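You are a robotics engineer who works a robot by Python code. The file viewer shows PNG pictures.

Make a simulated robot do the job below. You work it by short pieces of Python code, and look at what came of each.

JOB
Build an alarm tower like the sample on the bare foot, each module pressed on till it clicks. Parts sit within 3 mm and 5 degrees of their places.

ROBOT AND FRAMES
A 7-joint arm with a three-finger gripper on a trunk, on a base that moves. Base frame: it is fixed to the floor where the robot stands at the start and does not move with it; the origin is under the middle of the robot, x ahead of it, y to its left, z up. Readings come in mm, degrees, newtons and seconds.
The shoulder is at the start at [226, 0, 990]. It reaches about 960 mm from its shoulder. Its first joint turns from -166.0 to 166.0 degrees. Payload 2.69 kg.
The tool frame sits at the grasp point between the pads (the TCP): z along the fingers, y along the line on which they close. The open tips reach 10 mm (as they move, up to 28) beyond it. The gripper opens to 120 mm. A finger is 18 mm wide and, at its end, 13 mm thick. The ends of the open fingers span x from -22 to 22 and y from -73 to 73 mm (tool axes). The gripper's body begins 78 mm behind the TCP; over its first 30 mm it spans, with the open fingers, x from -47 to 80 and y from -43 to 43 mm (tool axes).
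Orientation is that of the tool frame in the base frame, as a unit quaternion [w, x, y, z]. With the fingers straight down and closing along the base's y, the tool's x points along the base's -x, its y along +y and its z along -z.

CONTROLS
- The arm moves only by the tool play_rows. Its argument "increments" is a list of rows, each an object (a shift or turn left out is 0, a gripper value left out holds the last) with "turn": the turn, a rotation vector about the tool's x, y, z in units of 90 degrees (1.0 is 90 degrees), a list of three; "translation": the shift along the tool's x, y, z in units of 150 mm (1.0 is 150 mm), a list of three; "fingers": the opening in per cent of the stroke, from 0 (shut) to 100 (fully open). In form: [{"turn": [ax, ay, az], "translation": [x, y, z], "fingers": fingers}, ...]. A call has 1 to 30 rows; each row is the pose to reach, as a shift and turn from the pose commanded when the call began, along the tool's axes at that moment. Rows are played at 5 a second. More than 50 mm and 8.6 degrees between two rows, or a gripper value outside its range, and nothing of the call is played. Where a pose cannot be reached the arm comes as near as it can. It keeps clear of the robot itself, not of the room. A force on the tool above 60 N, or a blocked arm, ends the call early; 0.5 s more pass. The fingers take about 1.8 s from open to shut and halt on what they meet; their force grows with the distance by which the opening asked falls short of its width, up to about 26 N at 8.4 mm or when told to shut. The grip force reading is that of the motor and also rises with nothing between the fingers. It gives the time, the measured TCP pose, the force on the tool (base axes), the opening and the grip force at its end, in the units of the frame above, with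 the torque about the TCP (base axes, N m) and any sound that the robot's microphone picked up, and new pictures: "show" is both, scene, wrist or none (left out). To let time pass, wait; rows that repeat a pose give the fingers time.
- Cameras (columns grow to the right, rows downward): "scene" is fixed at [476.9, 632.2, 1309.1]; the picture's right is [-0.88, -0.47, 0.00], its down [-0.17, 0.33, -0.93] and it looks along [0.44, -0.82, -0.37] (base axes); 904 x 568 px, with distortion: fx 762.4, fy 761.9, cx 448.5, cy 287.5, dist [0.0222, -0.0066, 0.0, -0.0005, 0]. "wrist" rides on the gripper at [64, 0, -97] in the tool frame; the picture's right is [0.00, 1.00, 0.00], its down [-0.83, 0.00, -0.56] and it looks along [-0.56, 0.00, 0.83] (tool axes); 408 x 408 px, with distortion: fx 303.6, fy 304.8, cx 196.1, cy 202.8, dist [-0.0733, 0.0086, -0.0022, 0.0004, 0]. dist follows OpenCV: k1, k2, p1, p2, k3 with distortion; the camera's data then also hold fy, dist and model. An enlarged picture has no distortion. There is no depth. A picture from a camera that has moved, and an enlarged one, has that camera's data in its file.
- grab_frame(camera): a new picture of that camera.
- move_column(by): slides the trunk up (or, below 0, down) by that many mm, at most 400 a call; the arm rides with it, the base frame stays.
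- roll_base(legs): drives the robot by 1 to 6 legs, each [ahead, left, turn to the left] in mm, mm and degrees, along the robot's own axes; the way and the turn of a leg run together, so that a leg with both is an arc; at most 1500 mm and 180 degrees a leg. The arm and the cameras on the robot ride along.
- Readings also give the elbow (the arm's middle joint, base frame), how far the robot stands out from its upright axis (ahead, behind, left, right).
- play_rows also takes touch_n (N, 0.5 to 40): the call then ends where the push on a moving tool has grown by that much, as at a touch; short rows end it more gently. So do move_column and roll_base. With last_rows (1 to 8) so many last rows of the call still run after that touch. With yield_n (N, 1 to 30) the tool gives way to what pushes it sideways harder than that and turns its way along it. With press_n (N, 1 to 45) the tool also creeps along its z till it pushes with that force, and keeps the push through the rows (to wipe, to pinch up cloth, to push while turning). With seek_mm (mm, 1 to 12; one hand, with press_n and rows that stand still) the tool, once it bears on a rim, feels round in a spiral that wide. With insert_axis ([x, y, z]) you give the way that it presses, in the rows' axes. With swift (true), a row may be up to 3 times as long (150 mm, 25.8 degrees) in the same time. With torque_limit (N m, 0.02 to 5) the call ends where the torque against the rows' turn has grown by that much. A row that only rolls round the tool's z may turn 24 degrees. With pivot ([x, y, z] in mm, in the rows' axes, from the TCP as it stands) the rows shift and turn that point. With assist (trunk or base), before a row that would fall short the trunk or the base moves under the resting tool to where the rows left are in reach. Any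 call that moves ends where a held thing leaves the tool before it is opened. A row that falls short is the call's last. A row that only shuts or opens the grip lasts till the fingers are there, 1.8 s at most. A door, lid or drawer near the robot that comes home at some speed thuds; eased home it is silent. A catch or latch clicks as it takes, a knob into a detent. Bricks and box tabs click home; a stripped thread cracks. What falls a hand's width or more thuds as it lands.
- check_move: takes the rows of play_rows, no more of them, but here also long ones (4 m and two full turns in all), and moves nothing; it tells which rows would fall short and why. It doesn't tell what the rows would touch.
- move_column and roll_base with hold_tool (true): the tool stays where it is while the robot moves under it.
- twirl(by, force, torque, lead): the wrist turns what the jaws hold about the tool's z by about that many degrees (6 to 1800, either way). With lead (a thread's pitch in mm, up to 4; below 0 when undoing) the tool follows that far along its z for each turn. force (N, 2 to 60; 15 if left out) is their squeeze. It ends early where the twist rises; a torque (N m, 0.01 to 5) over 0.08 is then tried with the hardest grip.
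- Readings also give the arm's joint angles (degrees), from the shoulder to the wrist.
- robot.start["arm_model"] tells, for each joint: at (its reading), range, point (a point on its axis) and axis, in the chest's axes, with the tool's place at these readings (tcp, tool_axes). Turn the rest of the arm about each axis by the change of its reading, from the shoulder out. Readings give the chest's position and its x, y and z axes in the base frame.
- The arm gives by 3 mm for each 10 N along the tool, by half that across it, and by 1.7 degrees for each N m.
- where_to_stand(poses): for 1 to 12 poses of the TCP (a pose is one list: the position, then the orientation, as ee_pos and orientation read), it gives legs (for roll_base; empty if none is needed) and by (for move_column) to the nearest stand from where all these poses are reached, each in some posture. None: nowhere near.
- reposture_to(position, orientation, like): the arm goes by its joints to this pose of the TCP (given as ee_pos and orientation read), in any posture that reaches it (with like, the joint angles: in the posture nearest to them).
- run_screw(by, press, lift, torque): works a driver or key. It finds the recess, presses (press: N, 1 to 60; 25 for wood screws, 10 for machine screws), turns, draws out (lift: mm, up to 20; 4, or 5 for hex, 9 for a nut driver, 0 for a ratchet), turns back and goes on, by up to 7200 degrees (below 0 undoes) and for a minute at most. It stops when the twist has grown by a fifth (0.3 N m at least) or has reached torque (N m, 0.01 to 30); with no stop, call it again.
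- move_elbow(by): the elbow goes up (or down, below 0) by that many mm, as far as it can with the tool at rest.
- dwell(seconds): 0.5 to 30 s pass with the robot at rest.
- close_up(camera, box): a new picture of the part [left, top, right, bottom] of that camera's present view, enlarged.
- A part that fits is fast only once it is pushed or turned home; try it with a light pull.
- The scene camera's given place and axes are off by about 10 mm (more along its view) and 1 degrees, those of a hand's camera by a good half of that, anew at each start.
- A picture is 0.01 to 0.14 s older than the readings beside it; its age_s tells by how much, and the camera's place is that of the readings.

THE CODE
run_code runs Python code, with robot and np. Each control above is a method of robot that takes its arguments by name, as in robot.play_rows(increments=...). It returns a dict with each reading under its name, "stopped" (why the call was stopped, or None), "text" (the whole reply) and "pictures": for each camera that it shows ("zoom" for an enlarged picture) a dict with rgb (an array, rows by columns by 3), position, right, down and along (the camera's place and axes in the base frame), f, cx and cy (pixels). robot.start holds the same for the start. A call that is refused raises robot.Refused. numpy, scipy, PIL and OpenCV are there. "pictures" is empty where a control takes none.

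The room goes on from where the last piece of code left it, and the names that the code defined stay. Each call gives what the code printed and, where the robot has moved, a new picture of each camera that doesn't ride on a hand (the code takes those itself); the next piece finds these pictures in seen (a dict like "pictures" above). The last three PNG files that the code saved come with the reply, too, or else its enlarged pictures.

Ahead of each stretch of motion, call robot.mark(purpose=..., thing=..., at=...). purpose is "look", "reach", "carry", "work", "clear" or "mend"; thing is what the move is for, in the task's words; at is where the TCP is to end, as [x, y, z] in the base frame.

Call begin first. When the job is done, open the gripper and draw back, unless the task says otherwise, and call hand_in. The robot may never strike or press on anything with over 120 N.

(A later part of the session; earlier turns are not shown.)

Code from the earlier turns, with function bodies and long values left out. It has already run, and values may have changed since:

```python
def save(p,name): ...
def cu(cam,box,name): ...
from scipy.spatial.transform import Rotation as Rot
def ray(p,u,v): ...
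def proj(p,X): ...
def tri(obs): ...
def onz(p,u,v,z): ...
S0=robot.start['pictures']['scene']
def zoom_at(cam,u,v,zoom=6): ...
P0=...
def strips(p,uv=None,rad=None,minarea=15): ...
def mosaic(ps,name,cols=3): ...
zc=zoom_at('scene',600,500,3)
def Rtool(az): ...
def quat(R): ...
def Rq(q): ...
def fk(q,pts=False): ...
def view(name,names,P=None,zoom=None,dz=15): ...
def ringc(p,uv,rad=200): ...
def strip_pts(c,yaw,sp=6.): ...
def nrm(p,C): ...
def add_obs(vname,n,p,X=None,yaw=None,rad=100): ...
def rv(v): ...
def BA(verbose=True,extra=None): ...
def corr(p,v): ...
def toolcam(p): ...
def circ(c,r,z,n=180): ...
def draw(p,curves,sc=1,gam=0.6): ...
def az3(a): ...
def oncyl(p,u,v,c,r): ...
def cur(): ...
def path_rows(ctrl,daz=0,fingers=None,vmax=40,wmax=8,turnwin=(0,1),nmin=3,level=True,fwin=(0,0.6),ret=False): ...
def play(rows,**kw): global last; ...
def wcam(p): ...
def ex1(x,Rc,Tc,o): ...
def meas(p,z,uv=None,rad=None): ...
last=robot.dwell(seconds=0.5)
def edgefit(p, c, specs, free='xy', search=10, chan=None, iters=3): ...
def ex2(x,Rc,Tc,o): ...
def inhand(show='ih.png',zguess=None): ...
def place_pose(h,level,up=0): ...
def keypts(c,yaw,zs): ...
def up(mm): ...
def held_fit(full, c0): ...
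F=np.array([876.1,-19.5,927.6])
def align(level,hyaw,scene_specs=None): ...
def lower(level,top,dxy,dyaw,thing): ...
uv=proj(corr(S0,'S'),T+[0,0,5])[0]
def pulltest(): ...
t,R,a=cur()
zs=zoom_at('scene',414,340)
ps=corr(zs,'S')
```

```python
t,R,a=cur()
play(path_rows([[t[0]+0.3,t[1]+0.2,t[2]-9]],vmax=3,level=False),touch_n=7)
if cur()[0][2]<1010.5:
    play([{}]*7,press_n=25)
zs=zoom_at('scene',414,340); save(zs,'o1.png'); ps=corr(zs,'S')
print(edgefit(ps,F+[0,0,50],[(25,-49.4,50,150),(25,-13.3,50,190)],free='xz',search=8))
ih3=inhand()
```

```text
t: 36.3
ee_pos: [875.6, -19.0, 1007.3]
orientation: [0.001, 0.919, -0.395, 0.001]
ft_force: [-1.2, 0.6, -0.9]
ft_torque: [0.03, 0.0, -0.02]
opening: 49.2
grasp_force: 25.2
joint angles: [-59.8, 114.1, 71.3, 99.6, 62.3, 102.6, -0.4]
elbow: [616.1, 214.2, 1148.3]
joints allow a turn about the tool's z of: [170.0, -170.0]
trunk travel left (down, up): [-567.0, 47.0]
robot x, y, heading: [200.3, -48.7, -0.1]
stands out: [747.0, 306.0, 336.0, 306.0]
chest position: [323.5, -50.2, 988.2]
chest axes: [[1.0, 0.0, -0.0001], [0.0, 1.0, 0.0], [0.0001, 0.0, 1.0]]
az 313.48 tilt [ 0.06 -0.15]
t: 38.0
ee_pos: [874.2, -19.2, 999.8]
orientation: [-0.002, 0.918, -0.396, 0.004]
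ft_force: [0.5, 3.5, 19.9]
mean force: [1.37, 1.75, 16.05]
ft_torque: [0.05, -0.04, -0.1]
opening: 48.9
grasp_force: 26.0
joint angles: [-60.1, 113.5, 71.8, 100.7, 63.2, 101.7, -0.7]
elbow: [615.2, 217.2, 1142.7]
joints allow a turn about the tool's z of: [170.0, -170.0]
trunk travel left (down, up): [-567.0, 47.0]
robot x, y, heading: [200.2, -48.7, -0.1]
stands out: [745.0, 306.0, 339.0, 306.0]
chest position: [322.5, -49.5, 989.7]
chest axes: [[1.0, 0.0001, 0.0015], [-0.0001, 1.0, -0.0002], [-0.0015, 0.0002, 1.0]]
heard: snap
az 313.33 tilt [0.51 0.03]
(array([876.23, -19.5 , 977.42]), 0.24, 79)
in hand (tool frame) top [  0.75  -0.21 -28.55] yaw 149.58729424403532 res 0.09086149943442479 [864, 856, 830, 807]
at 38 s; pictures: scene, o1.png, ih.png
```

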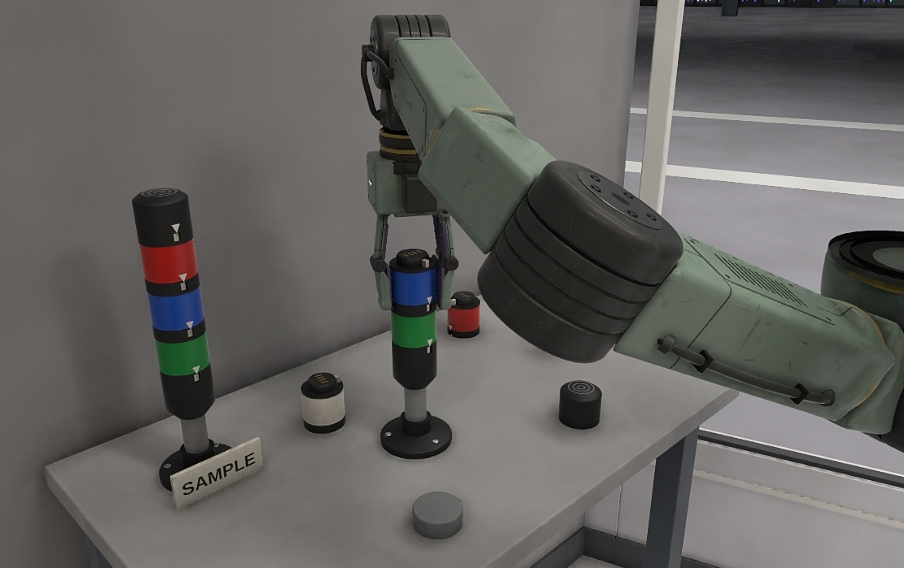

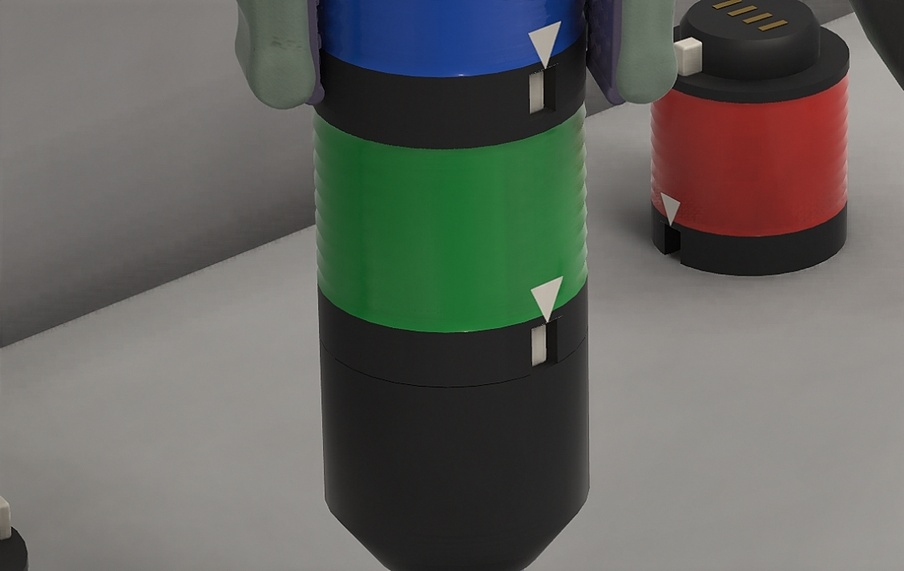

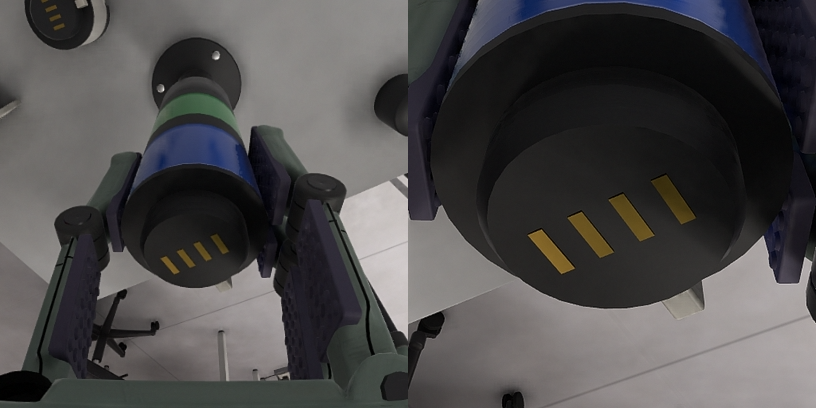

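```python
t,R,a=cur()
robot.mark(purpose='work',thing='blue module',at=[float(v) for v in t])
play([up(3.5),up(6.2),up(7.6),up(7.6),up(7.6)])
zs=zoom_at('scene',414,340); save(zs,'o1.png'); ps=corr(zs,'S')
print(edgefit(ps,F+[0,0,50],[(25,-49.4,50,150),(25,-13.3,50,190)],free='xz',search=8))
```

```text
t: 39.1
ee_pos: [874.3, -19.1, 999.5]
orientation: [-0.001, 0.918, -0.396, 0.003]
ft_force: [1.0, 1.2, 4.7]
mean force: [0.66, 0.48, 3.76]
ft_torque: [0.03, -0.16, -0.06]
opening: 48.9
grasp_force: 25.2
joint angles: [-60.2, 113.6, 71.7, 100.7, 63.0, 101.7, -0.6]
elbow: [613.0, 216.4, 1144.4]
joints allow a turn about the tool's z of: [170.0, -170.0]
trunk travel left (down, up): [-567.0, 47.0]
robot x, y, heading: [200.3, -48.7, -0.1]
stands out: [746.0, 306.0, 339.0, 306.0]
chest position: [323.7, -49.1, 989.9]
chest axes: [[1.0, -0.0001, 0.0003], [0.0001, 1.0, 0.0], [-0.0003, 0.0, 1.0]]
az 313.33 tilt [ 0.36 -0.03]
(array([876.28, -19.5 , 977.4 ]), 0.24, 79)
at 39 s; pictures: scene, o1.png
```

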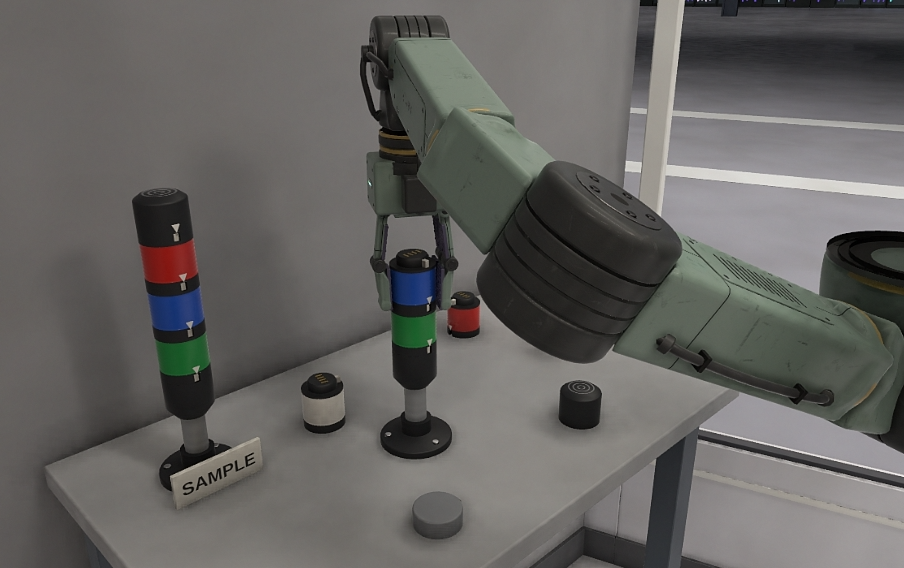

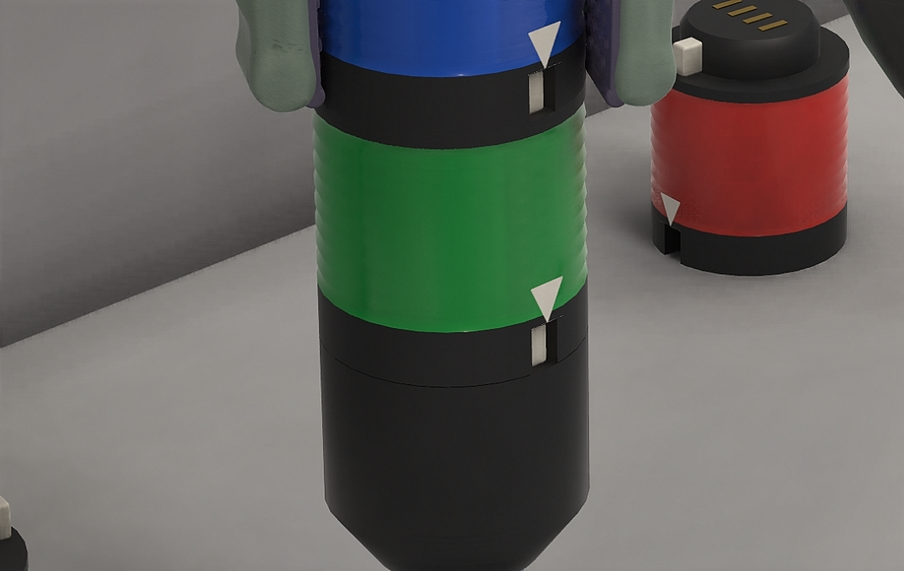

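```python
play([up(1.8),up(3.0),up(3.4),up(3.4),up(3.4)])
zs=zoom_at('scene',414,340); save(zs,'o1.png'); ps=corr(zs,'S')
print(edgefit(ps,F+[0,0,50],[(25,-49.4,50,150),(25,-13.3,50,190)],free='xz',search=8))
```

```text
t: 40.2
ee_pos: [874.6, -19.6, 1001.4]
orientation: [0.002, 0.919, -0.395, 0.001]
ft_force: [0.4, 0.0, -2.0]
mean force: [0.02, -0.4, -1.08]
ft_torque: [-0.03, 0.0, 0.03]
opening: 48.9
grasp_force: 25.0
joint angles: [-60.0, 113.7, 71.7, 100.3, 62.7, 102.1, -0.6]
elbow: [614.3, 215.8, 1143.8]
joints allow a turn about the tool's z of: [170.0, -170.0]
trunk travel left (down, up): [-567.0, 47.0]
robot x, y, heading: [200.3, -48.7, -0.1]
stands out: [747.0, 306.0, 338.0, 306.0]
chest position: [324.0, -49.0, 989.9]
chest axes: [[1.0, -0.0001, -0.0001], [0.0001, 1.0, 0.0], [0.0001, 0.0, 1.0]]
heard: pop
az 313.48 tilt [ 0.01 -0.26]
(array([876.33, -19.5 , 979.42]), 0.23, 79)
at 40 s; pictures: scene, o1.png
```

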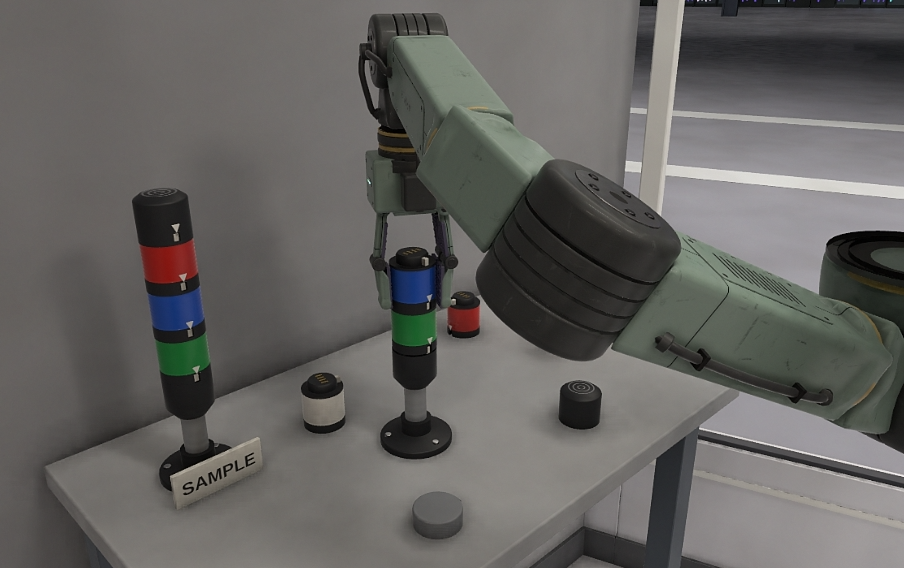

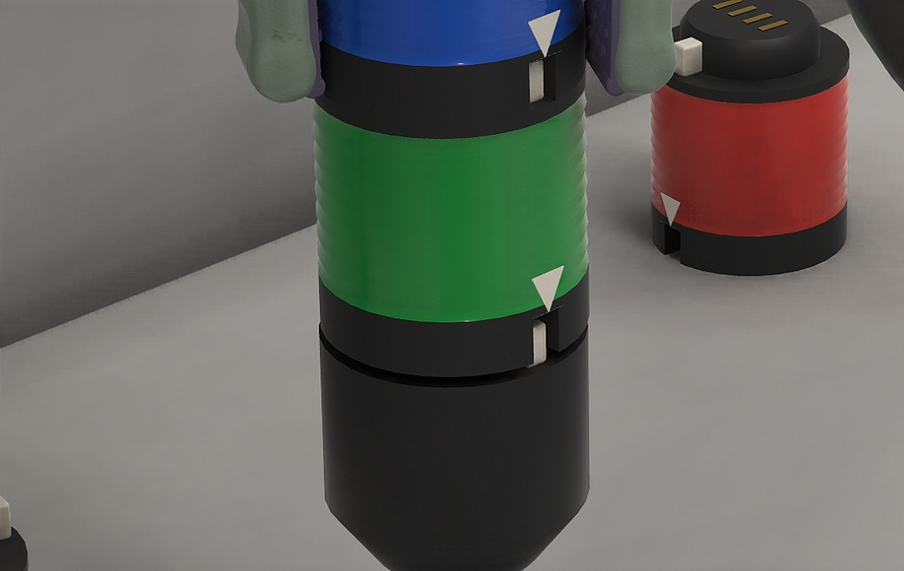

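```python
t,R,a=cur()
robot.mark(purpose='mend',thing='green module',at=[float(t[0]),float(t[1]),float(t[2]-2)])
play([up(4),up(12),up(22),up(28)])
zs=zoom_at('scene',414,330); save(zs,'o1.png'); ps=corr(zs,'S')
print(edgefit(ps,F+[0,0,52+cur()[0][2]-t[2]],[(25,-49.4,50,150),(25,-13.3,50,190)],free='xz',search=8))
ih3=inhand()
zsam=zoom_at('scene',186,370); save(zsam,'o2.png')
```

```text
t: 41.4
ee_pos: [875.7, -20.0, 1028.3]
orientation: [0.002, 0.918, -0.396, 0.001]
ft_force: [0.1, 0.0, -1.1]
ft_torque: [-0.03, -0.02, 0.02]
opening: 48.9
grasp_force: 25.4
joint angles: [-59.3, 115.7, 69.9, 97.0, 61.0, 104.6, 0.4]
elbow: [611.6, 208.2, 1155.8]
joints allow a turn about the tool's z of: [170.0, -170.0]
trunk travel left (down, up): [-567.0, 47.0]
robot x, y, heading: [200.3, -48.7, -0.1]
stands out: [747.0, 306.0, 331.0, 306.0]
chest position: [323.9, -49.0, 989.9]
chest axes: [[1.0, 0.0, -0.0001], [0.0, 1.0, 0.0], [0.0001, 0.0, 1.0]]
az 313.33 tilt [ 0.01 -0.26]
(array([ 876.55,  -19.5 , 1007.54]), 0.25, 79)
in hand (tool frame) top [  0.73  -0.14 -29.02] yaw 149.57172720504008 res 0.07009245885947735 [866, 865, 833, 810]
at 41 s; pictures: scene, o1.png, ih.png, o2.png
```

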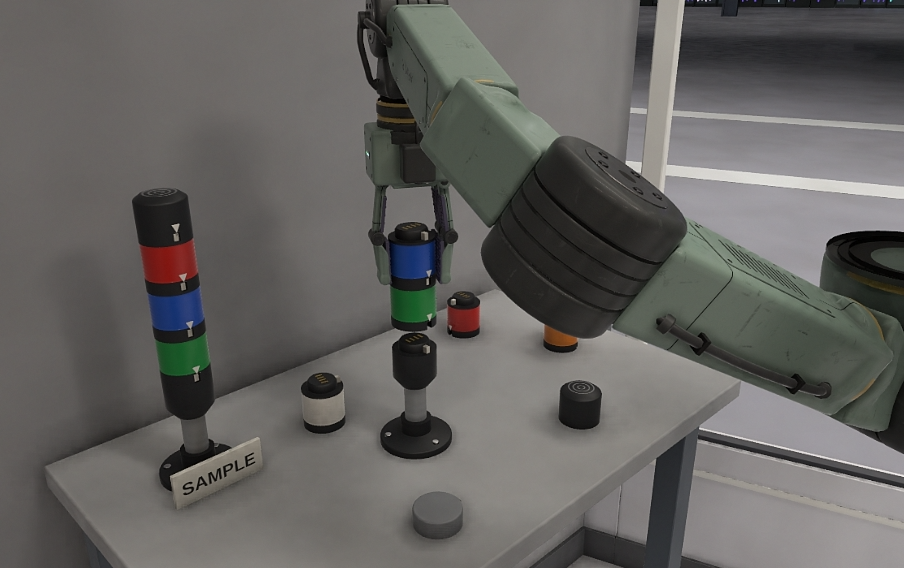

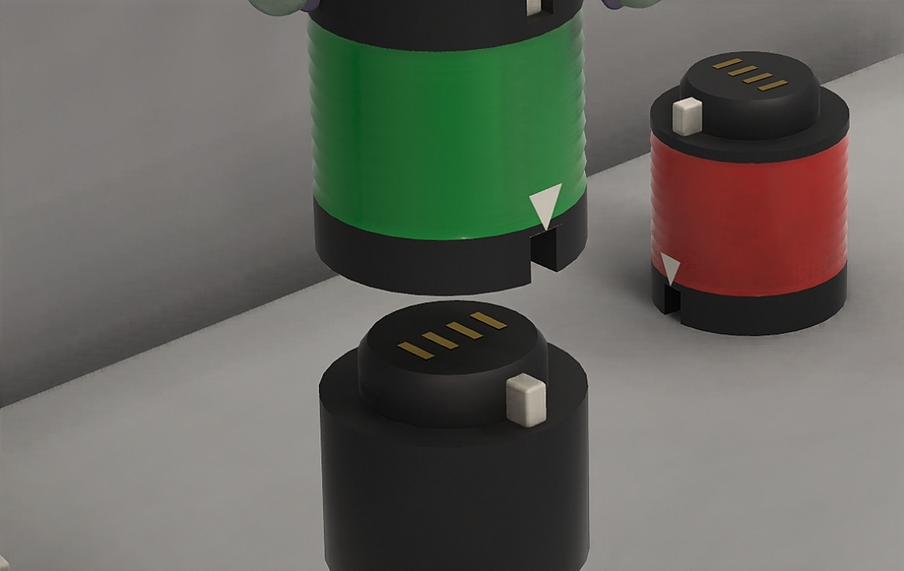

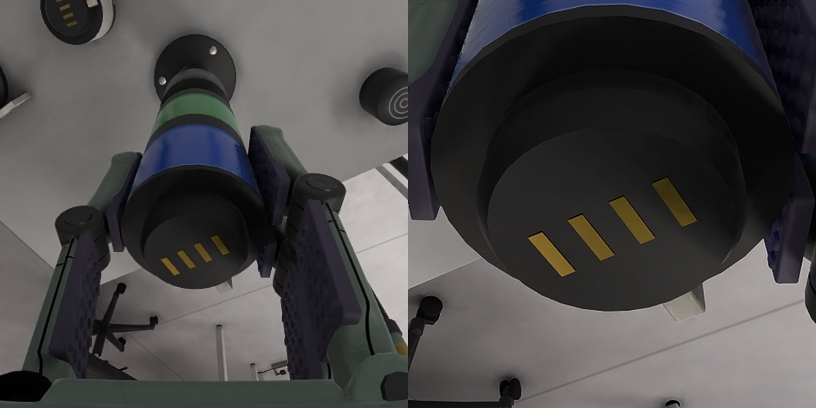

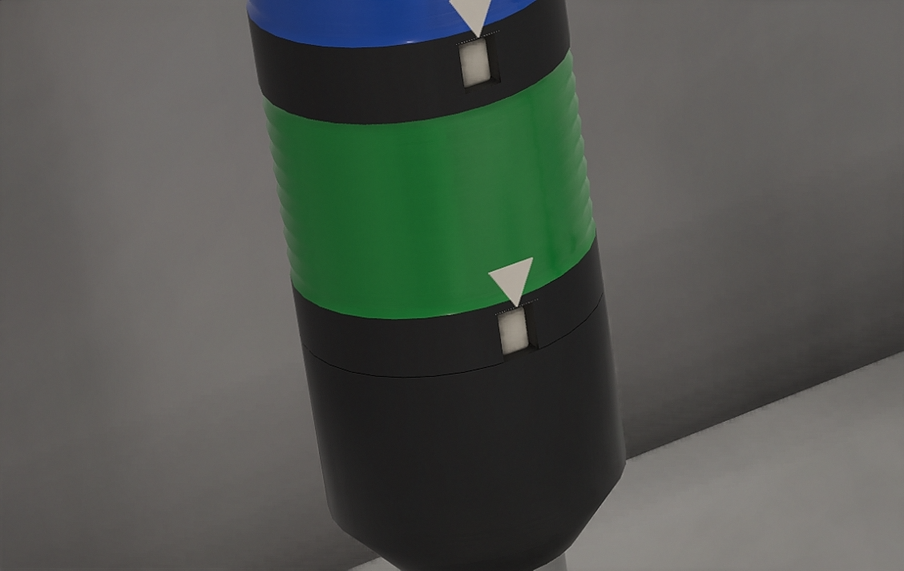

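```python
t,R,a=cur()
play(path_rows([[874.9,-19.6,t[2]-10],[874.9,-19.6,t[2]-27.5]],vmax=4,level=False),touch_n=7)
if cur()[0][2]<1006:
    play([{}]*7,press_n=14)
zs=zoom_at('scene',414,340); save(zs,'o1.png'); ps=corr(zs,'S')
print(edgefit(ps,F+[0,0,50],[(25,-49.4,50,150),(25,-13.3,50,190)],free='xz',search=8))
ih3=inhand()
```

```text
t: 43.7
ee_pos: [875.2, -19.6, 1001.7]
orientation: [0.002, 0.919, -0.395, 0.001]
ft_force: [0.5, 0.8, -1.8]
ft_torque: [-0.01, -0.01, -0.02]
opening: 48.9
grasp_force: 24.7
joint angles: [-60.1, 113.7, 71.6, 100.2, 62.7, 102.2, -0.6]
elbow: [614.4, 213.8, 1145.2]
joints allow a turn about the tool's z of: [170.0, -170.0]
trunk travel left (down, up): [-567.0, 47.0]
robot x, y, heading: [200.3, -48.7, -0.1]
stands out: [746.0, 306.0, 338.0, 306.0]
chest position: [323.9, -49.0, 989.9]
chest axes: [[1.0, 0.0, -0.0001], [0.0, 1.0, 0.0], [0.0001, 0.0, 1.0]]
az 313.48 tilt [ 0.01 -0.26]
t: 45.5
ee_pos: [874.8, -19.0, 998.8]
orientation: [-0.001, 0.919, -0.395, 0.003]
ft_force: [0.8, 0.3, 13.9]
mean force: [1.12, 0.5, 10.67]
ft_torque: [0.09, -0.04, -0.02]
opening: 48.9
grasp_force: 25.1
joint angles: [-60.1, 113.5, 71.8, 100.7, 63.1, 101.7, -0.8]
elbow: [613.7, 215.0, 1145.1]
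joints allow a turn about the tool's z of: [170.0, -170.0]
trunk travel left (down, up): [-567.0, 47.0]
robot x, y, heading: [200.3, -48.7, -0.1]
stands out: [746.0, 306.0, 339.0, 306.0]
chest position: [323.3, -49.0, 990.1]
chest axes: [[1.0, 0.0, 0.0009], [0.0, 1.0, 0.0], [-0.0009, 0.0, 1.0]]
heard: snap
az 313.48 tilt [ 0.36 -0.03]
(array([876.23, -19.5 , 977.4 ]), 0.23, 79)
in hand (tool frame) top [  0.68  -0.12 -29.  ] yaw 149.61369446223287 res 0.14001851065449955 [852, 851, 819, 806]
at 46 s; pictures: scene, o1.png, ih.png
```

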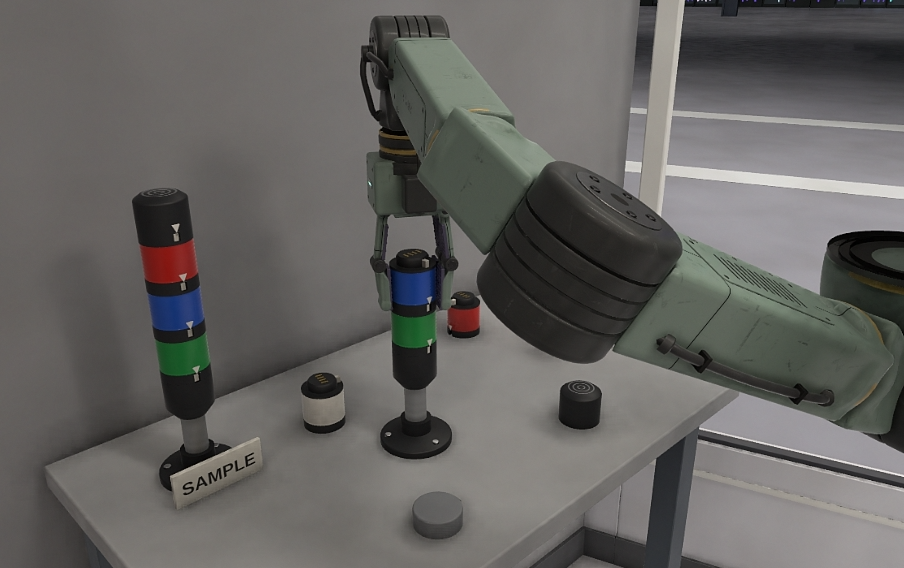

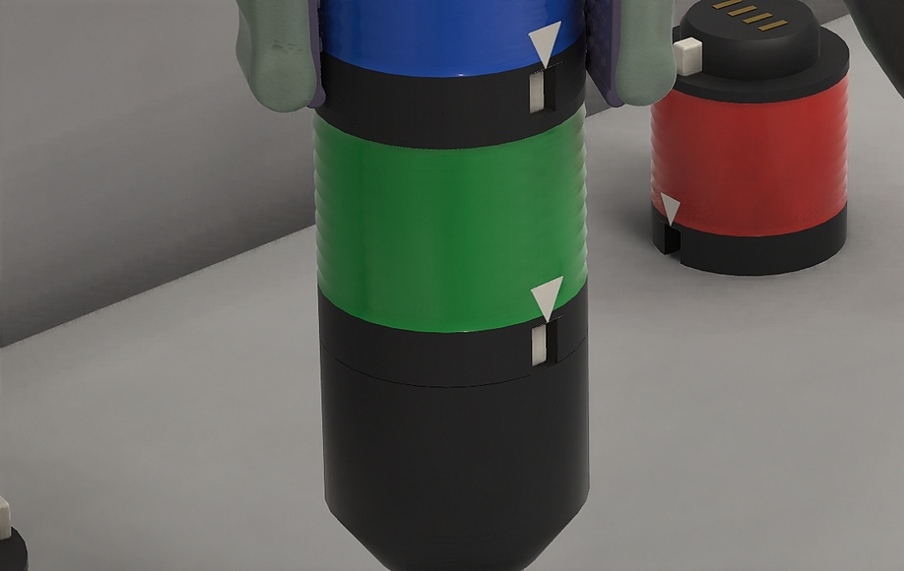

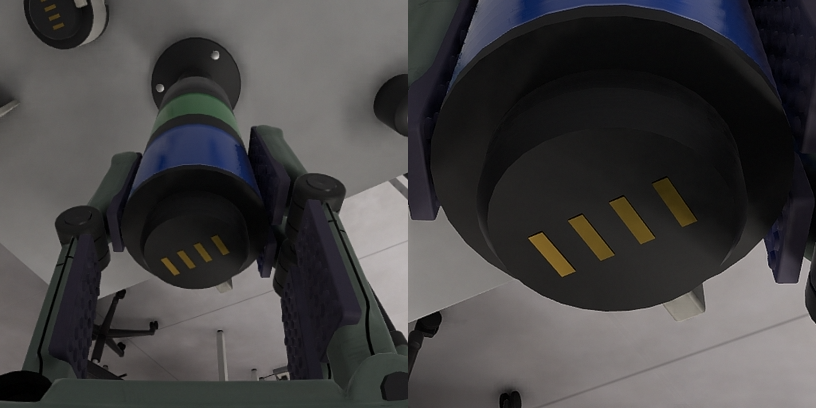

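```python
def pulltest(target=-3.0):
    d=(last['ft_force'][2]-target)/3.0
    play([up(d*.55),up(d*.9),up(d),up(d),up(d)])
    f=last['mean force'][2]
    if f>target+0.9 and 'pop' not in last['text']:
        d=(f-target)/2.6
        play([up(d*.6),up(d),up(d),up(d),up(d)])
t,R,a=cur()
robot.mark(purpose='work',thing='blue module',at=[float(v) for v in t])
pulltest()
zs=zoom_at('scene',414,340); save(zs,'o1.png'); ps=corr(zs,'S')
print(edgefit(ps,F+[0,0,50],[(25,-49.4,50,150),(25,-13.3,50,190)],free='xz',search=8))
```

```text
t: 46.6
ee_pos: [874.9, -19.0, 998.8]
orientation: [-0.001, 0.919, -0.395, 0.002]
ft_force: [-0.6, -1.0, -0.4]
mean force: [-0.35, 0.25, -0.02]
ft_torque: [0.02, -0.12, 0.01]
opening: 48.9
grasp_force: 25.3
joint angles: [-60.2, 113.6, 71.7, 100.7, 63.0, 101.8, -0.8]
elbow: [613.9, 216.3, 1142.7]
joints allow a turn about the tool's z of: [170.0, -170.0]
trunk travel left (down, up): [-567.0, 47.0]
robot x, y, heading: [200.3, -48.7, -0.1]
stands out: [746.0, 306.0, 339.0, 306.0]
chest position: [323.9, -49.0, 989.9]
chest axes: [[1.0, -0.0001, 0.0], [0.0001, 1.0, 0.0], [0.0, 0.0, 1.0]]
az 313.48 tilt [0.26 0.01]
t: 47.7
ee_pos: [874.5, -19.6, 999.2]
orientation: [0.001, 0.919, -0.394, 0.0]
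ft_force: [-0.5, 0.2, 0.3]
mean force: [-0.45, 0.26, 0.09]
ft_torque: [0.05, 0.02, -0.02]
opening: 48.9
grasp_force: 25.4
joint angles: [-60.0, 113.6, 71.7, 100.4, 62.8, 102.0, -0.7]
elbow: [612.9, 212.5, 1142.1]
joints allow a turn about the tool's z of: [170.0, -170.0]
trunk travel left (down, up): [-567.0, 47.0]
robot x, y, heading: [200.3, -48.7, -0.1]
stands out: [746.0, 306.0, 338.0, 306.0]
chest position: [323.9, -49.0, 989.9]
chest axes: [[1.0, 0.0, 0.0], [0.0, 1.0, 0.0], [0.0, 0.0, 1.0]]
heard: pop
az 313.59 tilt [-0.05 -0.11]
(array([876.31, -19.5 , 978.54]), 0.25, 79)
at 48 s; pictures: scene, o1.png
```

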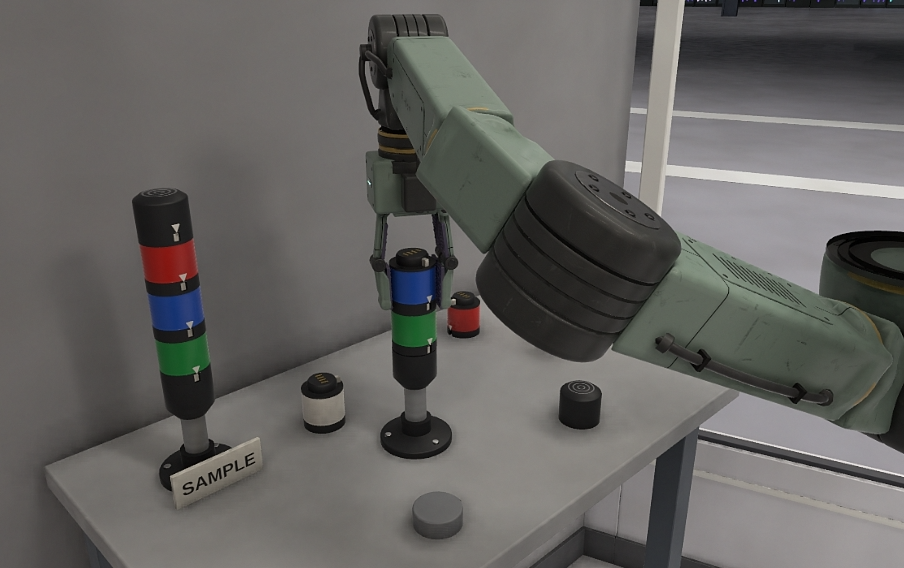

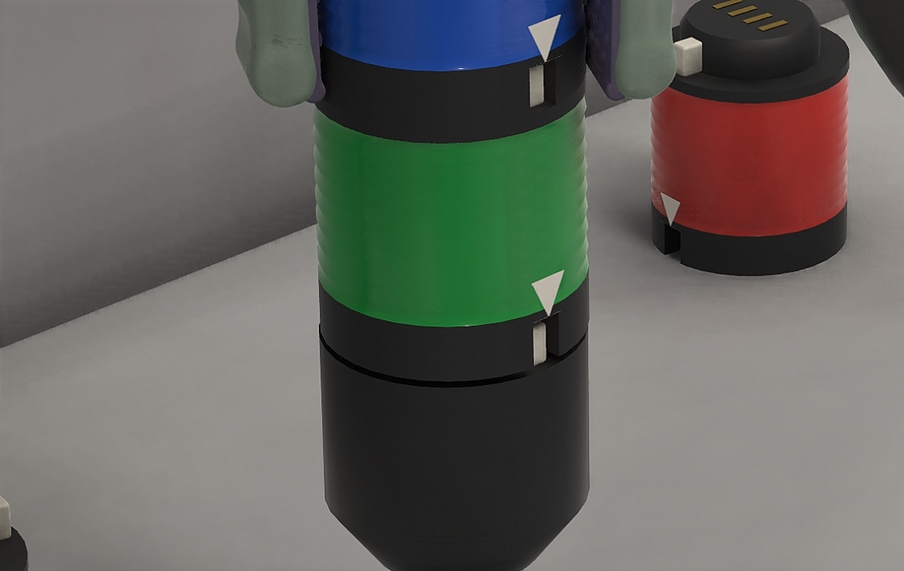

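```python
def rel(dp,dtilt=(0,0),daz=0):
    R=cur()[1]
    w=np.radians([dtilt[1],-dtilt[0],daz])
    return dict(translation=(R.T@np.array(dp,float)/150).tolist(),turn=(R.T@w/(np.pi/2)).tolist())
t,R,a=cur()
robot.mark(purpose='mend',thing='green module',at=[874.9,-19.0,998.8])
play([rel([0,0,4]),rel([0.1,0.2,9],(0.15,0.06)),rel([0.1,0.4,12],(0.3,0.12))])
play([rel([0,0,-2.5]),rel([0,0,-5.5]),rel([0,0,-8.5]),rel([0,0,-10.5])],touch_n=7)
if cur()[0][2]<1004:
    play([{}]*7,press_n=16)
    d=(last['ft_force'][2]-2)/2.45
    play([up(d*.55),up(d*.9),up(d),up(d),up(d)])
zs=zoom_at('scene',414,340); save(zs,'o1.png'); ps=corr(zs,'S')
print(edgefit(ps,F+[0,0,50],[(25,-49.4,50,150),(25,-13.3,50,190)],free='xz',search=8))
```

```text
t: 48.6
ee_pos: [875.0, -18.3, 1011.6]
orientation: [-0.002, 0.919, -0.395, 0.005]
ft_force: [0.1, 0.0, -1.0]
ft_torque: [-0.01, -0.03, 0.0]
opening: 48.9
grasp_force: 25.2
joint angles: [-60.0, 114.5, 70.8, 99.5, 62.4, 102.8, -0.3]
elbow: [614.2, 210.6, 1147.4]
joints allow a turn about the tool's z of: [170.0, -170.0]
trunk travel left (down, up): [-567.0, 47.0]
robot x, y, heading: [200.3, -48.7, -0.1]
stands out: [745.0, 306.0, 336.0, 306.0]
chest position: [323.9, -49.1, 989.9]
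chest axes: [[1.0, 0.0, 0.0], [0.0, 1.0, 0.0001], [0.0, -0.0001, 1.0]]
az 313.48 tilt [ 0.62 -0.02]
t: 49.9
ee_pos: [874.3, -18.5, 1001.3]
orientation: [-0.001, 0.919, -0.395, 0.003]
ft_force: [0.3, -1.0, -0.1]
ft_torque: [-0.06, -0.04, -0.01]
opening: 48.9
grasp_force: 24.5
joint angles: [-60.4, 113.7, 71.4, 100.8, 63.0, 101.8, -0.7]
elbow: [615.9, 216.2, 1143.1]
joints allow a turn about the tool's z of: [170.0, -170.0]
trunk travel left (down, up): [-567.0, 47.0]
robot x, y, heading: [200.3, -48.7, -0.1]
stands out: [745.0, 306.0, 339.0, 306.0]
chest position: [323.9, -49.0, 989.9]
chest axes: [[1.0, -0.0001, 0.0], [0.0001, 1.0, 0.0], [0.0, 0.0, 1.0]]
az 313.48 tilt [ 0.36 -0.03]
t: 51.5
ee_pos: [874.6, -19.2, 999.6]
orientation: [-0.003, 0.919, -0.395, 0.007]
ft_force: [2.3, -1.8, 13.1]
mean force: [2.29, -1.31, 12.73]
ft_torque: [-0.07, 0.04, 0.01]
opening: 48.9
grasp_force: 25.5
joint angles: [-60.4, 113.5, 71.6, 101.1, 63.3, 101.5, -0.8]
elbow: [612.4, 217.2, 1141.6]
joints allow a turn about the tool's z of: [170.0, -170.0]
trunk travel left (down, up): [-567.0, 47.0]
robot x, y, heading: [200.3, -48.7, -0.1]
stands out: [745.0, 306.0, 340.0, 306.0]
chest position: [323.4, -49.1, 990.0]
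chest axes: [[1.0, -0.0001, 0.0008], [0.0001, 1.0, 0.0002], [-0.0008, -0.0002, 1.0]]
heard: snap
az 313.48 tilt [ 0.87 -0.  ]
t: 52.6
ee_pos: [874.7, -19.2, 999.6]
orientation: [-0.002, 0.919, -0.395, 0.006]
ft_force: [1.5, -2.3, 3.2]
mean force: [1.74, -2.0, 4.16]
ft_torque: [-0.08, -0.05, -0.02]
opening: 48.9
grasp_force: 25.0
joint angles: [-60.4, 113.5, 71.5, 101.1, 63.2, 101.5, -0.8]
elbow: [614.0, 217.6, 1142.0]
joints allow a turn about the tool's z of: [170.0, -170.0]
trunk travel left (down, up): [-567.0, 47.0]
robot x, y, heading: [200.3, -48.7, -0.1]
stands out: [745.0, 306.0, 340.0, 306.0]
chest position: [323.8, -49.2, 989.9]
chest axes: [[1.0, -0.0001, 0.0002], [0.0001, 1.0, 0.0002], [-0.0002, -0.0002, 1.0]]
az 313.48 tilt [ 0.72 -0.06]
(array([876.24, -19.5 , 977.39]), 0.14, 79)
at 53 s; pictures: scene, o1.png
```

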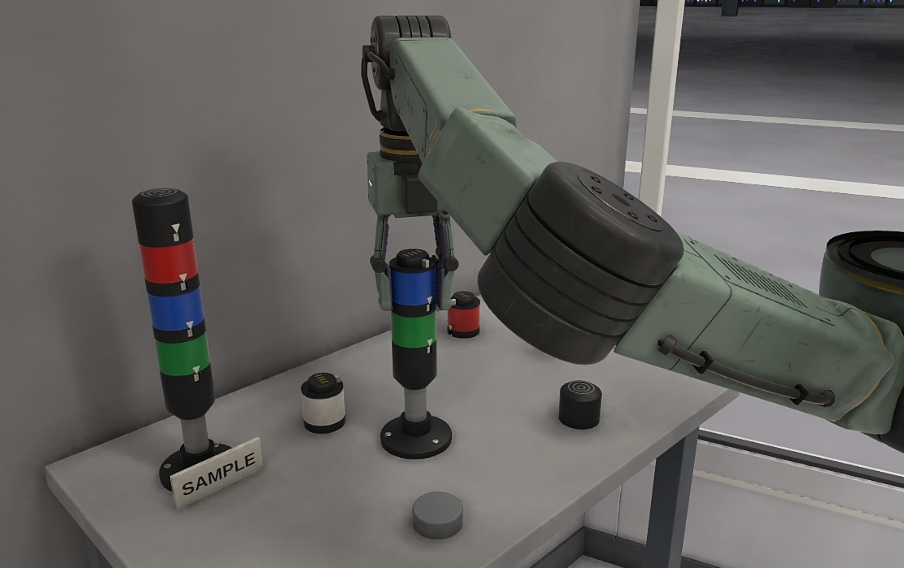

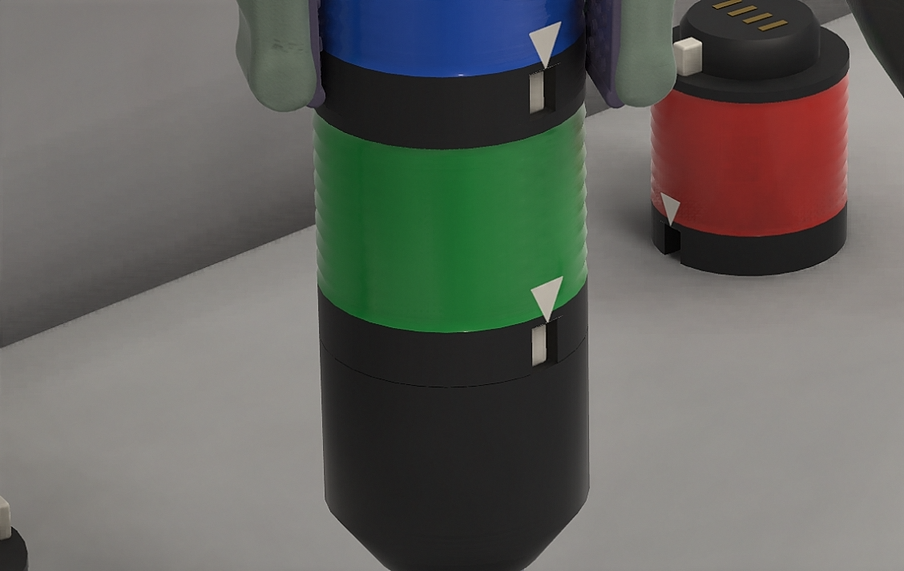

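```python
def moment():
    f=np.array(last.get('mean force',last['ft_force'])); tq=np.array(last['ft_torque']); r_=np.array([0,0,(cur()[0][2]-917.3)/1000])
    M=tq+np.cross(r_,f); print('moment at foot joint',M.round(3),'F',f); return M
robot.mark(purpose='work',thing='blue module',at=[float(v) for v in cur()[0]])
play([rel([0,-0.15,1.4])]+[rel([0,-0.25,2.6])]*5)
moment()
zs=zoom_at('scene',414,340); save(zs,'o1.png'); ps=corr(zs,'S')
print(edgefit(ps,F+[0,0,50],[(25,-49.4,50,150),(25,-13.3,50,190)],free='xz',search=8))
```

```text
t: 53.9
ee_pos: [874.8, -19.3, 999.6]
orientation: [-0.002, 0.919, -0.395, 0.003]
ft_force: [0.6, 0.3, -0.1]
mean force: [-0.16, -0.49, -0.44]
ft_torque: [-0.15, -0.07, -0.02]
opening: 48.9
grasp_force: 25.1
joint angles: [-60.2, 113.7, 71.7, 100.9, 63.1, 101.8, -0.8]
elbow: [614.1, 217.9, 1142.3]
joints allow a turn about the tool's z of: [170.0, -170.0]
trunk travel left (down, up): [-567.0, 47.0]
robot x, y, heading: [200.3, -48.7, -0.1]
stands out: [745.0, 306.0, 339.0, 306.0]
chest position: [323.9, -49.0, 989.9]
chest axes: [[1.0, 0.0, 0.0], [0.0, 1.0, 0.0], [0.0, 0.0, 1.0]]
az 313.48 tilt [0.41 0.07]
moment at foot joint [-0.11 -0.08 -0.02] F [-0.16 -0.49 -0.44]
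(array([876.26, -19.5 , 977.43]), 0.24, 79)
at 54 s; pictures: scene, o1.png
```

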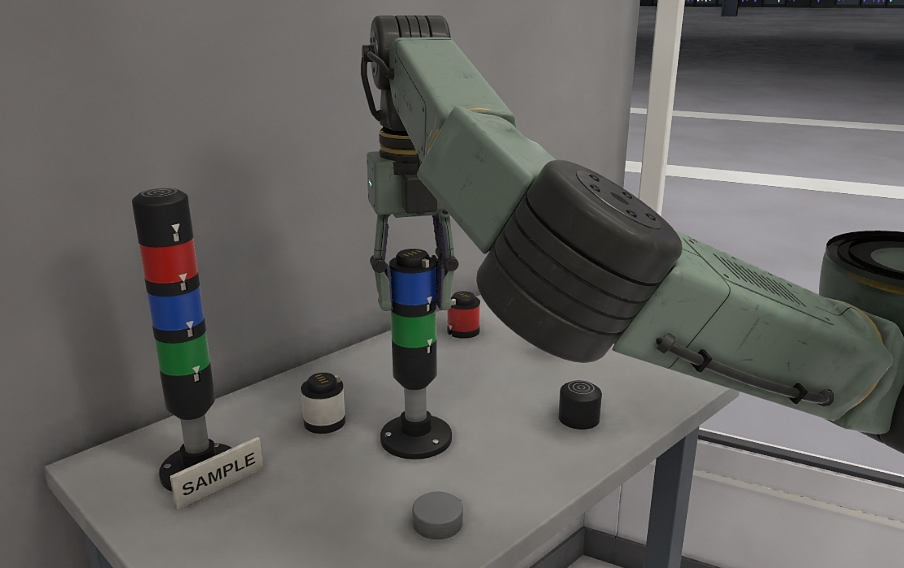

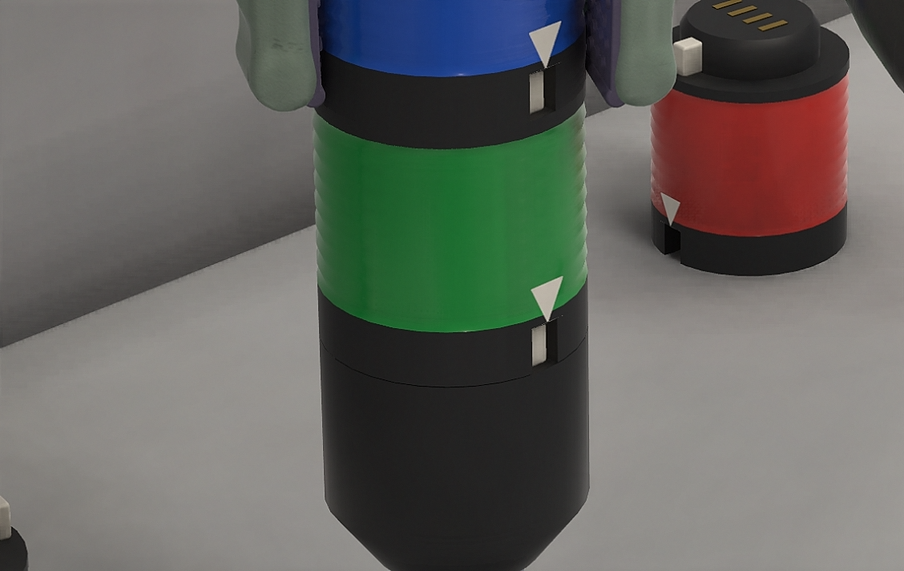

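```python
play([rel([-0.15,0.13,0.5])]+[rel([-0.22,0.15,1.2])]*5)
moment()
zs=zoom_at('scene',414,340); save(zs,'o1.png'); ps=corr(zs,'S')
print(edgefit(ps,F+[0,0,50],[(25,-49.4,50,150),(25,-13.3,50,190)],free='xz',search=8))
```

```text
t: 55.2
ee_pos: [874.8, -19.3, 999.6]
orientation: [-0.002, 0.919, -0.395, 0.003]
ft_force: [2.2, -1.9, -3.7]
mean force: [1.41, -2.4, -2.93]
ft_torque: [-0.13, -0.02, 0.01]
opening: 48.9
grasp_force: 25.2
joint angles: [-60.2, 113.7, 71.7, 100.9, 63.1, 101.8, -0.8]
elbow: [614.1, 217.9, 1142.3]
joints allow a turn about the tool's z of: [170.0, -170.0]
trunk travel left (down, up): [-567.0, 47.0]
robot x, y, heading: [200.3, -48.7, -0.1]
stands out: [745.0, 306.0, 339.0, 306.0]
chest position: [324.1, -49.2, 989.9]
chest axes: [[1.0, -0.0001, -0.0003], [0.0001, 1.0, 0.0002], [0.0003, -0.0002, 1.0]]
az 313.48 tilt [0.41 0.07]
moment at foot joint [0.07 0.1  0.01] F [ 1.41 -2.4  -2.93]
(array([876.24, -19.5 , 977.4 ]), 0.14, 79)
at 55 s; pictures: scene, o1.png
```

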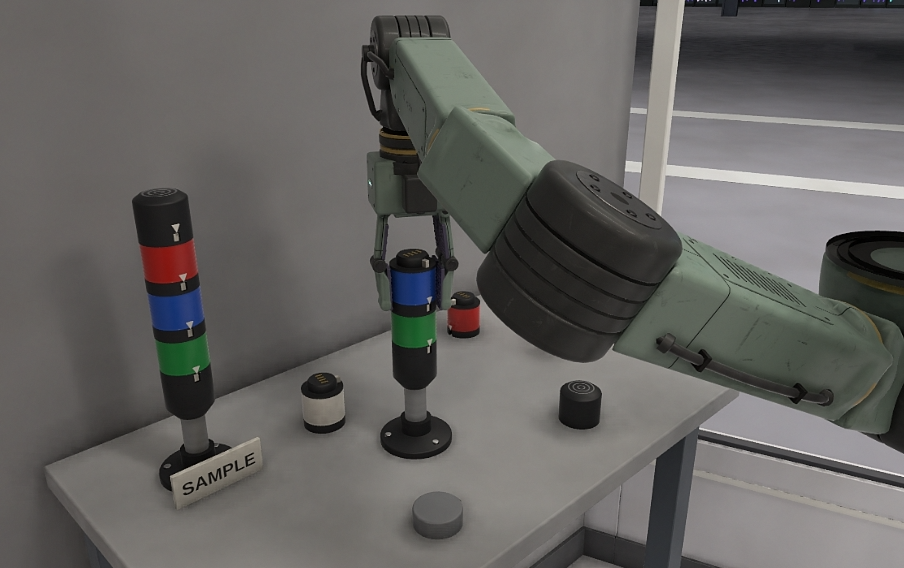

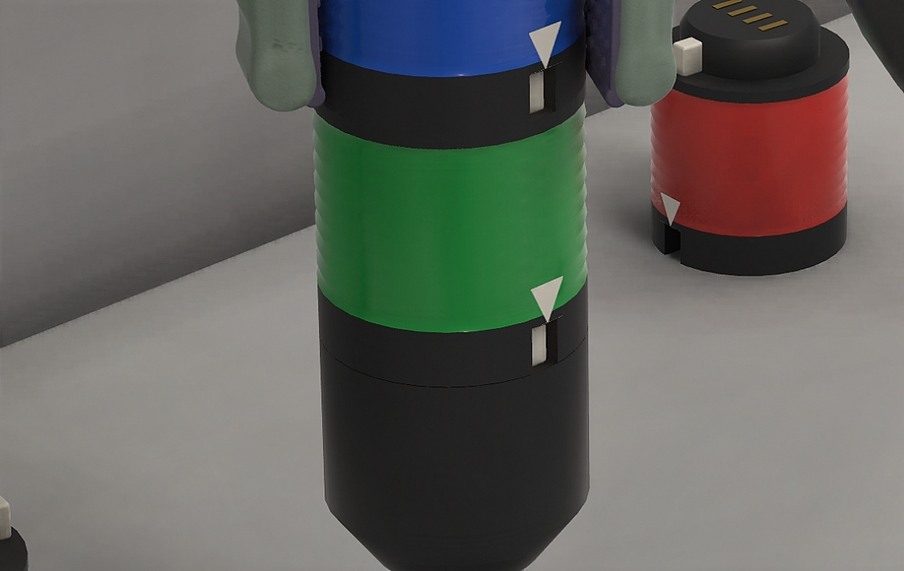

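```python
t,R,a=cur()
robot.mark(purpose='clear',thing='blue module',at=[float(v) for v in t])
r1=rel([0.12,-0.08,-1.5])
play([r1,dict(r1,fingers=66)])
uv=proj(corr(S0,'S'),F+[0,0,45])[0]
zs=zoom_at('scene',*uv,4.5); save(zs,'o1.png'); ps=corr(zs,'S')
for k in (1,2): print(edgefit(ps,F+[0,0,50*k],[(25,-49.4,70,150),(25,-13.3,70,170)],free='xz',search=8))
meas(ps,P0['red'][2],proj(ps,P0['red'])[0],60)
nw=az3(-16.7); Rd=np.array(P0['red'])
for uv in [(45,466),(496,290)]: print('table edge',(onz(corr(S0,'S'),*uv,796.4)-Rd)@nw)
print('skirting',(onz(corr(zc,'S'),402,530,0)-Rd)@nw)
```

```text
t: 56.1
ee_pos: [874.4, -18.9, 999.6]
orientation: [-0.002, 0.919, -0.395, 0.003]
ft_force: [-0.2, 0.7, 0.4]
ft_torque: [0.0, -0.01, 0.0]
opening: 78.8
grasp_force: 0.0
joint angles: [-60.3, 113.6, 71.6, 100.9, 63.1, 101.8, -0.8]
elbow: [614.8, 216.5, 1142.8]
joints allow a turn about the tool's z of: [170.0, -170.0]
trunk travel left (down, up): [-567.0, 47.0]
robot x, y, heading: [200.3, -48.7, -0.1]
stands out: [745.0, 306.0, 339.0, 306.0]
chest position: [323.9, -49.0, 989.9]
chest axes: [[1.0, 0.0, 0.0], [0.0, 1.0, 0.0], [0.0, 0.0, 1.0]]
az 313.48 tilt [0.41 0.07]
(array([876.23, -19.5 , 977.4 ]), 0.14, 59)
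(array([ 876.08,  -19.5 , 1027.6 ]), 0.24, 59)
[64, 38] [ 958.08 -303.67  856.77] len 6.09 yaw 53.61 age 0.125
table edge 82.56763360952901
table edge 76.24243409828694
skirting 82.12483569797104
at 56 s; pictures: scene, o1.png
```

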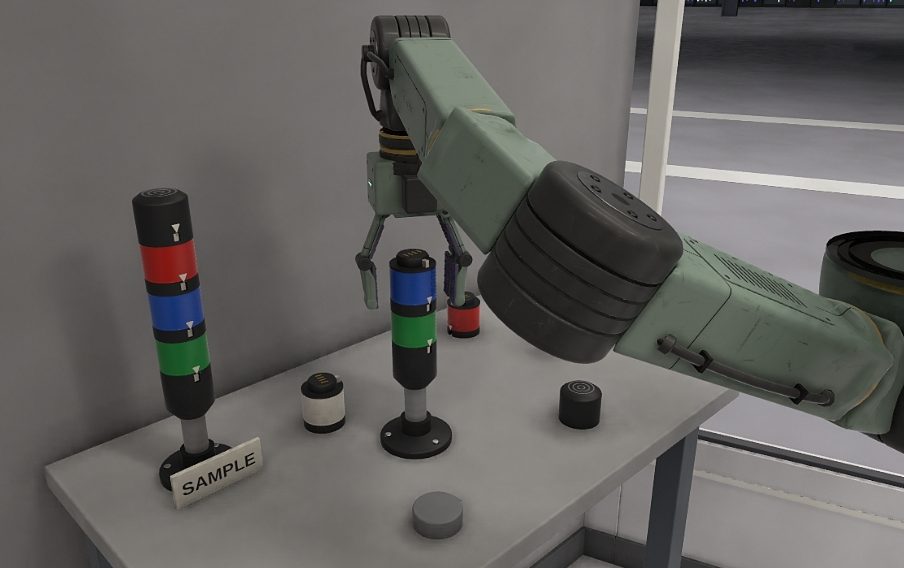

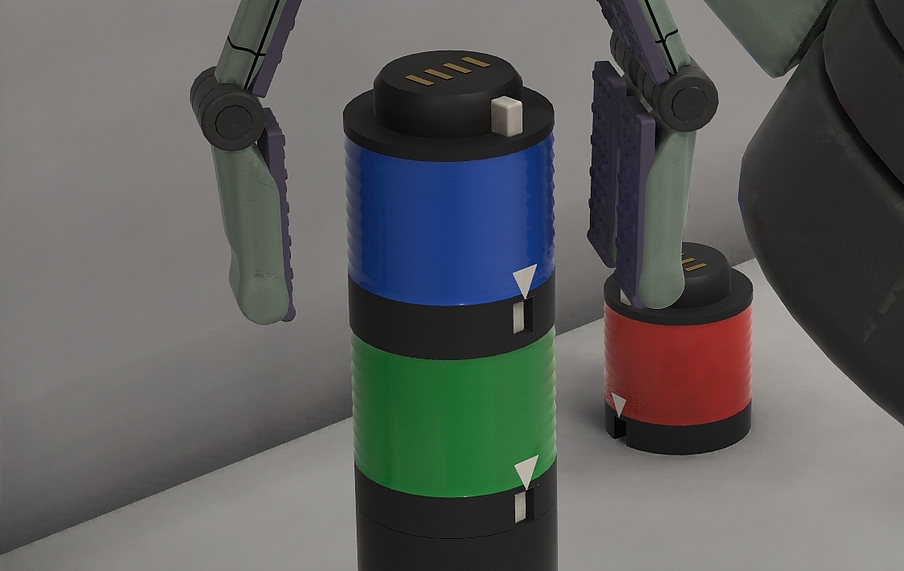

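```python
def simulate(q,chest,W):
    q=np.array(q,float); out=[]
    for w in W:
        Rt=Rtool(w[3])
        for it in range(12):
            p,R=fk(q); e=np.r_[w[:3]-chest-p,Rot.from_matrix(Rt@R.T).as_rotvec()*200]
            J=np.zeros((6,7))
            for i in range(7):
                d=np.zeros(7); d[i]=.01; p2,R2=fk(q+d); J[:,i]=np.r_[p2-p,Rot.from_matrix(R2@R.T).as_rotvec()*200]/.01
            q=q+np.linalg.pinv(J)@e*(0.4 if it<6 else 1)
        out.append((q.copy(),fk(q,True)[2]+chest))
    return out
def lin(a,b,n=12): return [np.array(a,float)+(np.array(b,float)-np.array(a,float))*s for s in np.linspace(0,1,n)[1:]]
o=simulate([-60.0,108.2,73.5,105.0,68.0,100.3,132.3],np.array([323.6,-50,989.6]),lin([875,-19,954,178],[894.6,-142.4,834.7,180.8]))
print('check vs seen [-43.5,104.2,88.7,106.7,75.9,86.9,116.1], elbow [700,165,1077]:',o[-1][0],o[-1][1][3])
def segdist(a,b,c,z0,z1):
    P=a+np.outer(np.linspace(0,1,60),b-a); zz=np.clip(P[:,2],z0,z1)
    return np.sqrt(np.maximum(np.hypot(P[:,0]-c[0],P[:,1]-c[1])-25,0)**2+(P[:,2]-zz)**2).min()
for dz in (0,45):
    ch=np.array(last['chest position'])+[0,0,dz]
    o=simulate(last['joint angles'],ch,lin([874.4,-18.9,999.6+dz,313.5],[Rd[0],Rd[1],834,280]))
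    q,P=o[-1]; print(dz,q,'elbow',P[3],'fore',P[4],'wrist',P[5],'clear',segdist(P[3],P[5],F,800,1028),segdist(P[4],P[5],F,800,1028))
```

```text
check vs seen [-43.5,104.2,88.7,106.7,75.9,86.9,116.1], elbow [700,165,1077]: [-43.22 102.46  87.33 106.65  77.3   88.96 115.6 ] [ 703.61  164.75 1068.84]
0 [-14.12 101.26  91.82  78.24  78.61  90.53  16.  ] elbow [ 775.07    2.95 1059.05] fore [ 856.64  -85.3  1067.09] wrist [ 963.99 -305.37 1069.4 ] clear 59.52337280652419 58.56924184418487
45 [-14.28  97.9   94.36  79.46  81.43  87.2   15.34] elbow [ 778.45    4.92 1081.7 ] fore [ 859.34  -84.32 1081.33] wrist [ 963.99 -305.37 1069.4 ] clear 69.04280227240791 67.84858268180955
at 56 s; pictures: none, as the robot has not moved
```

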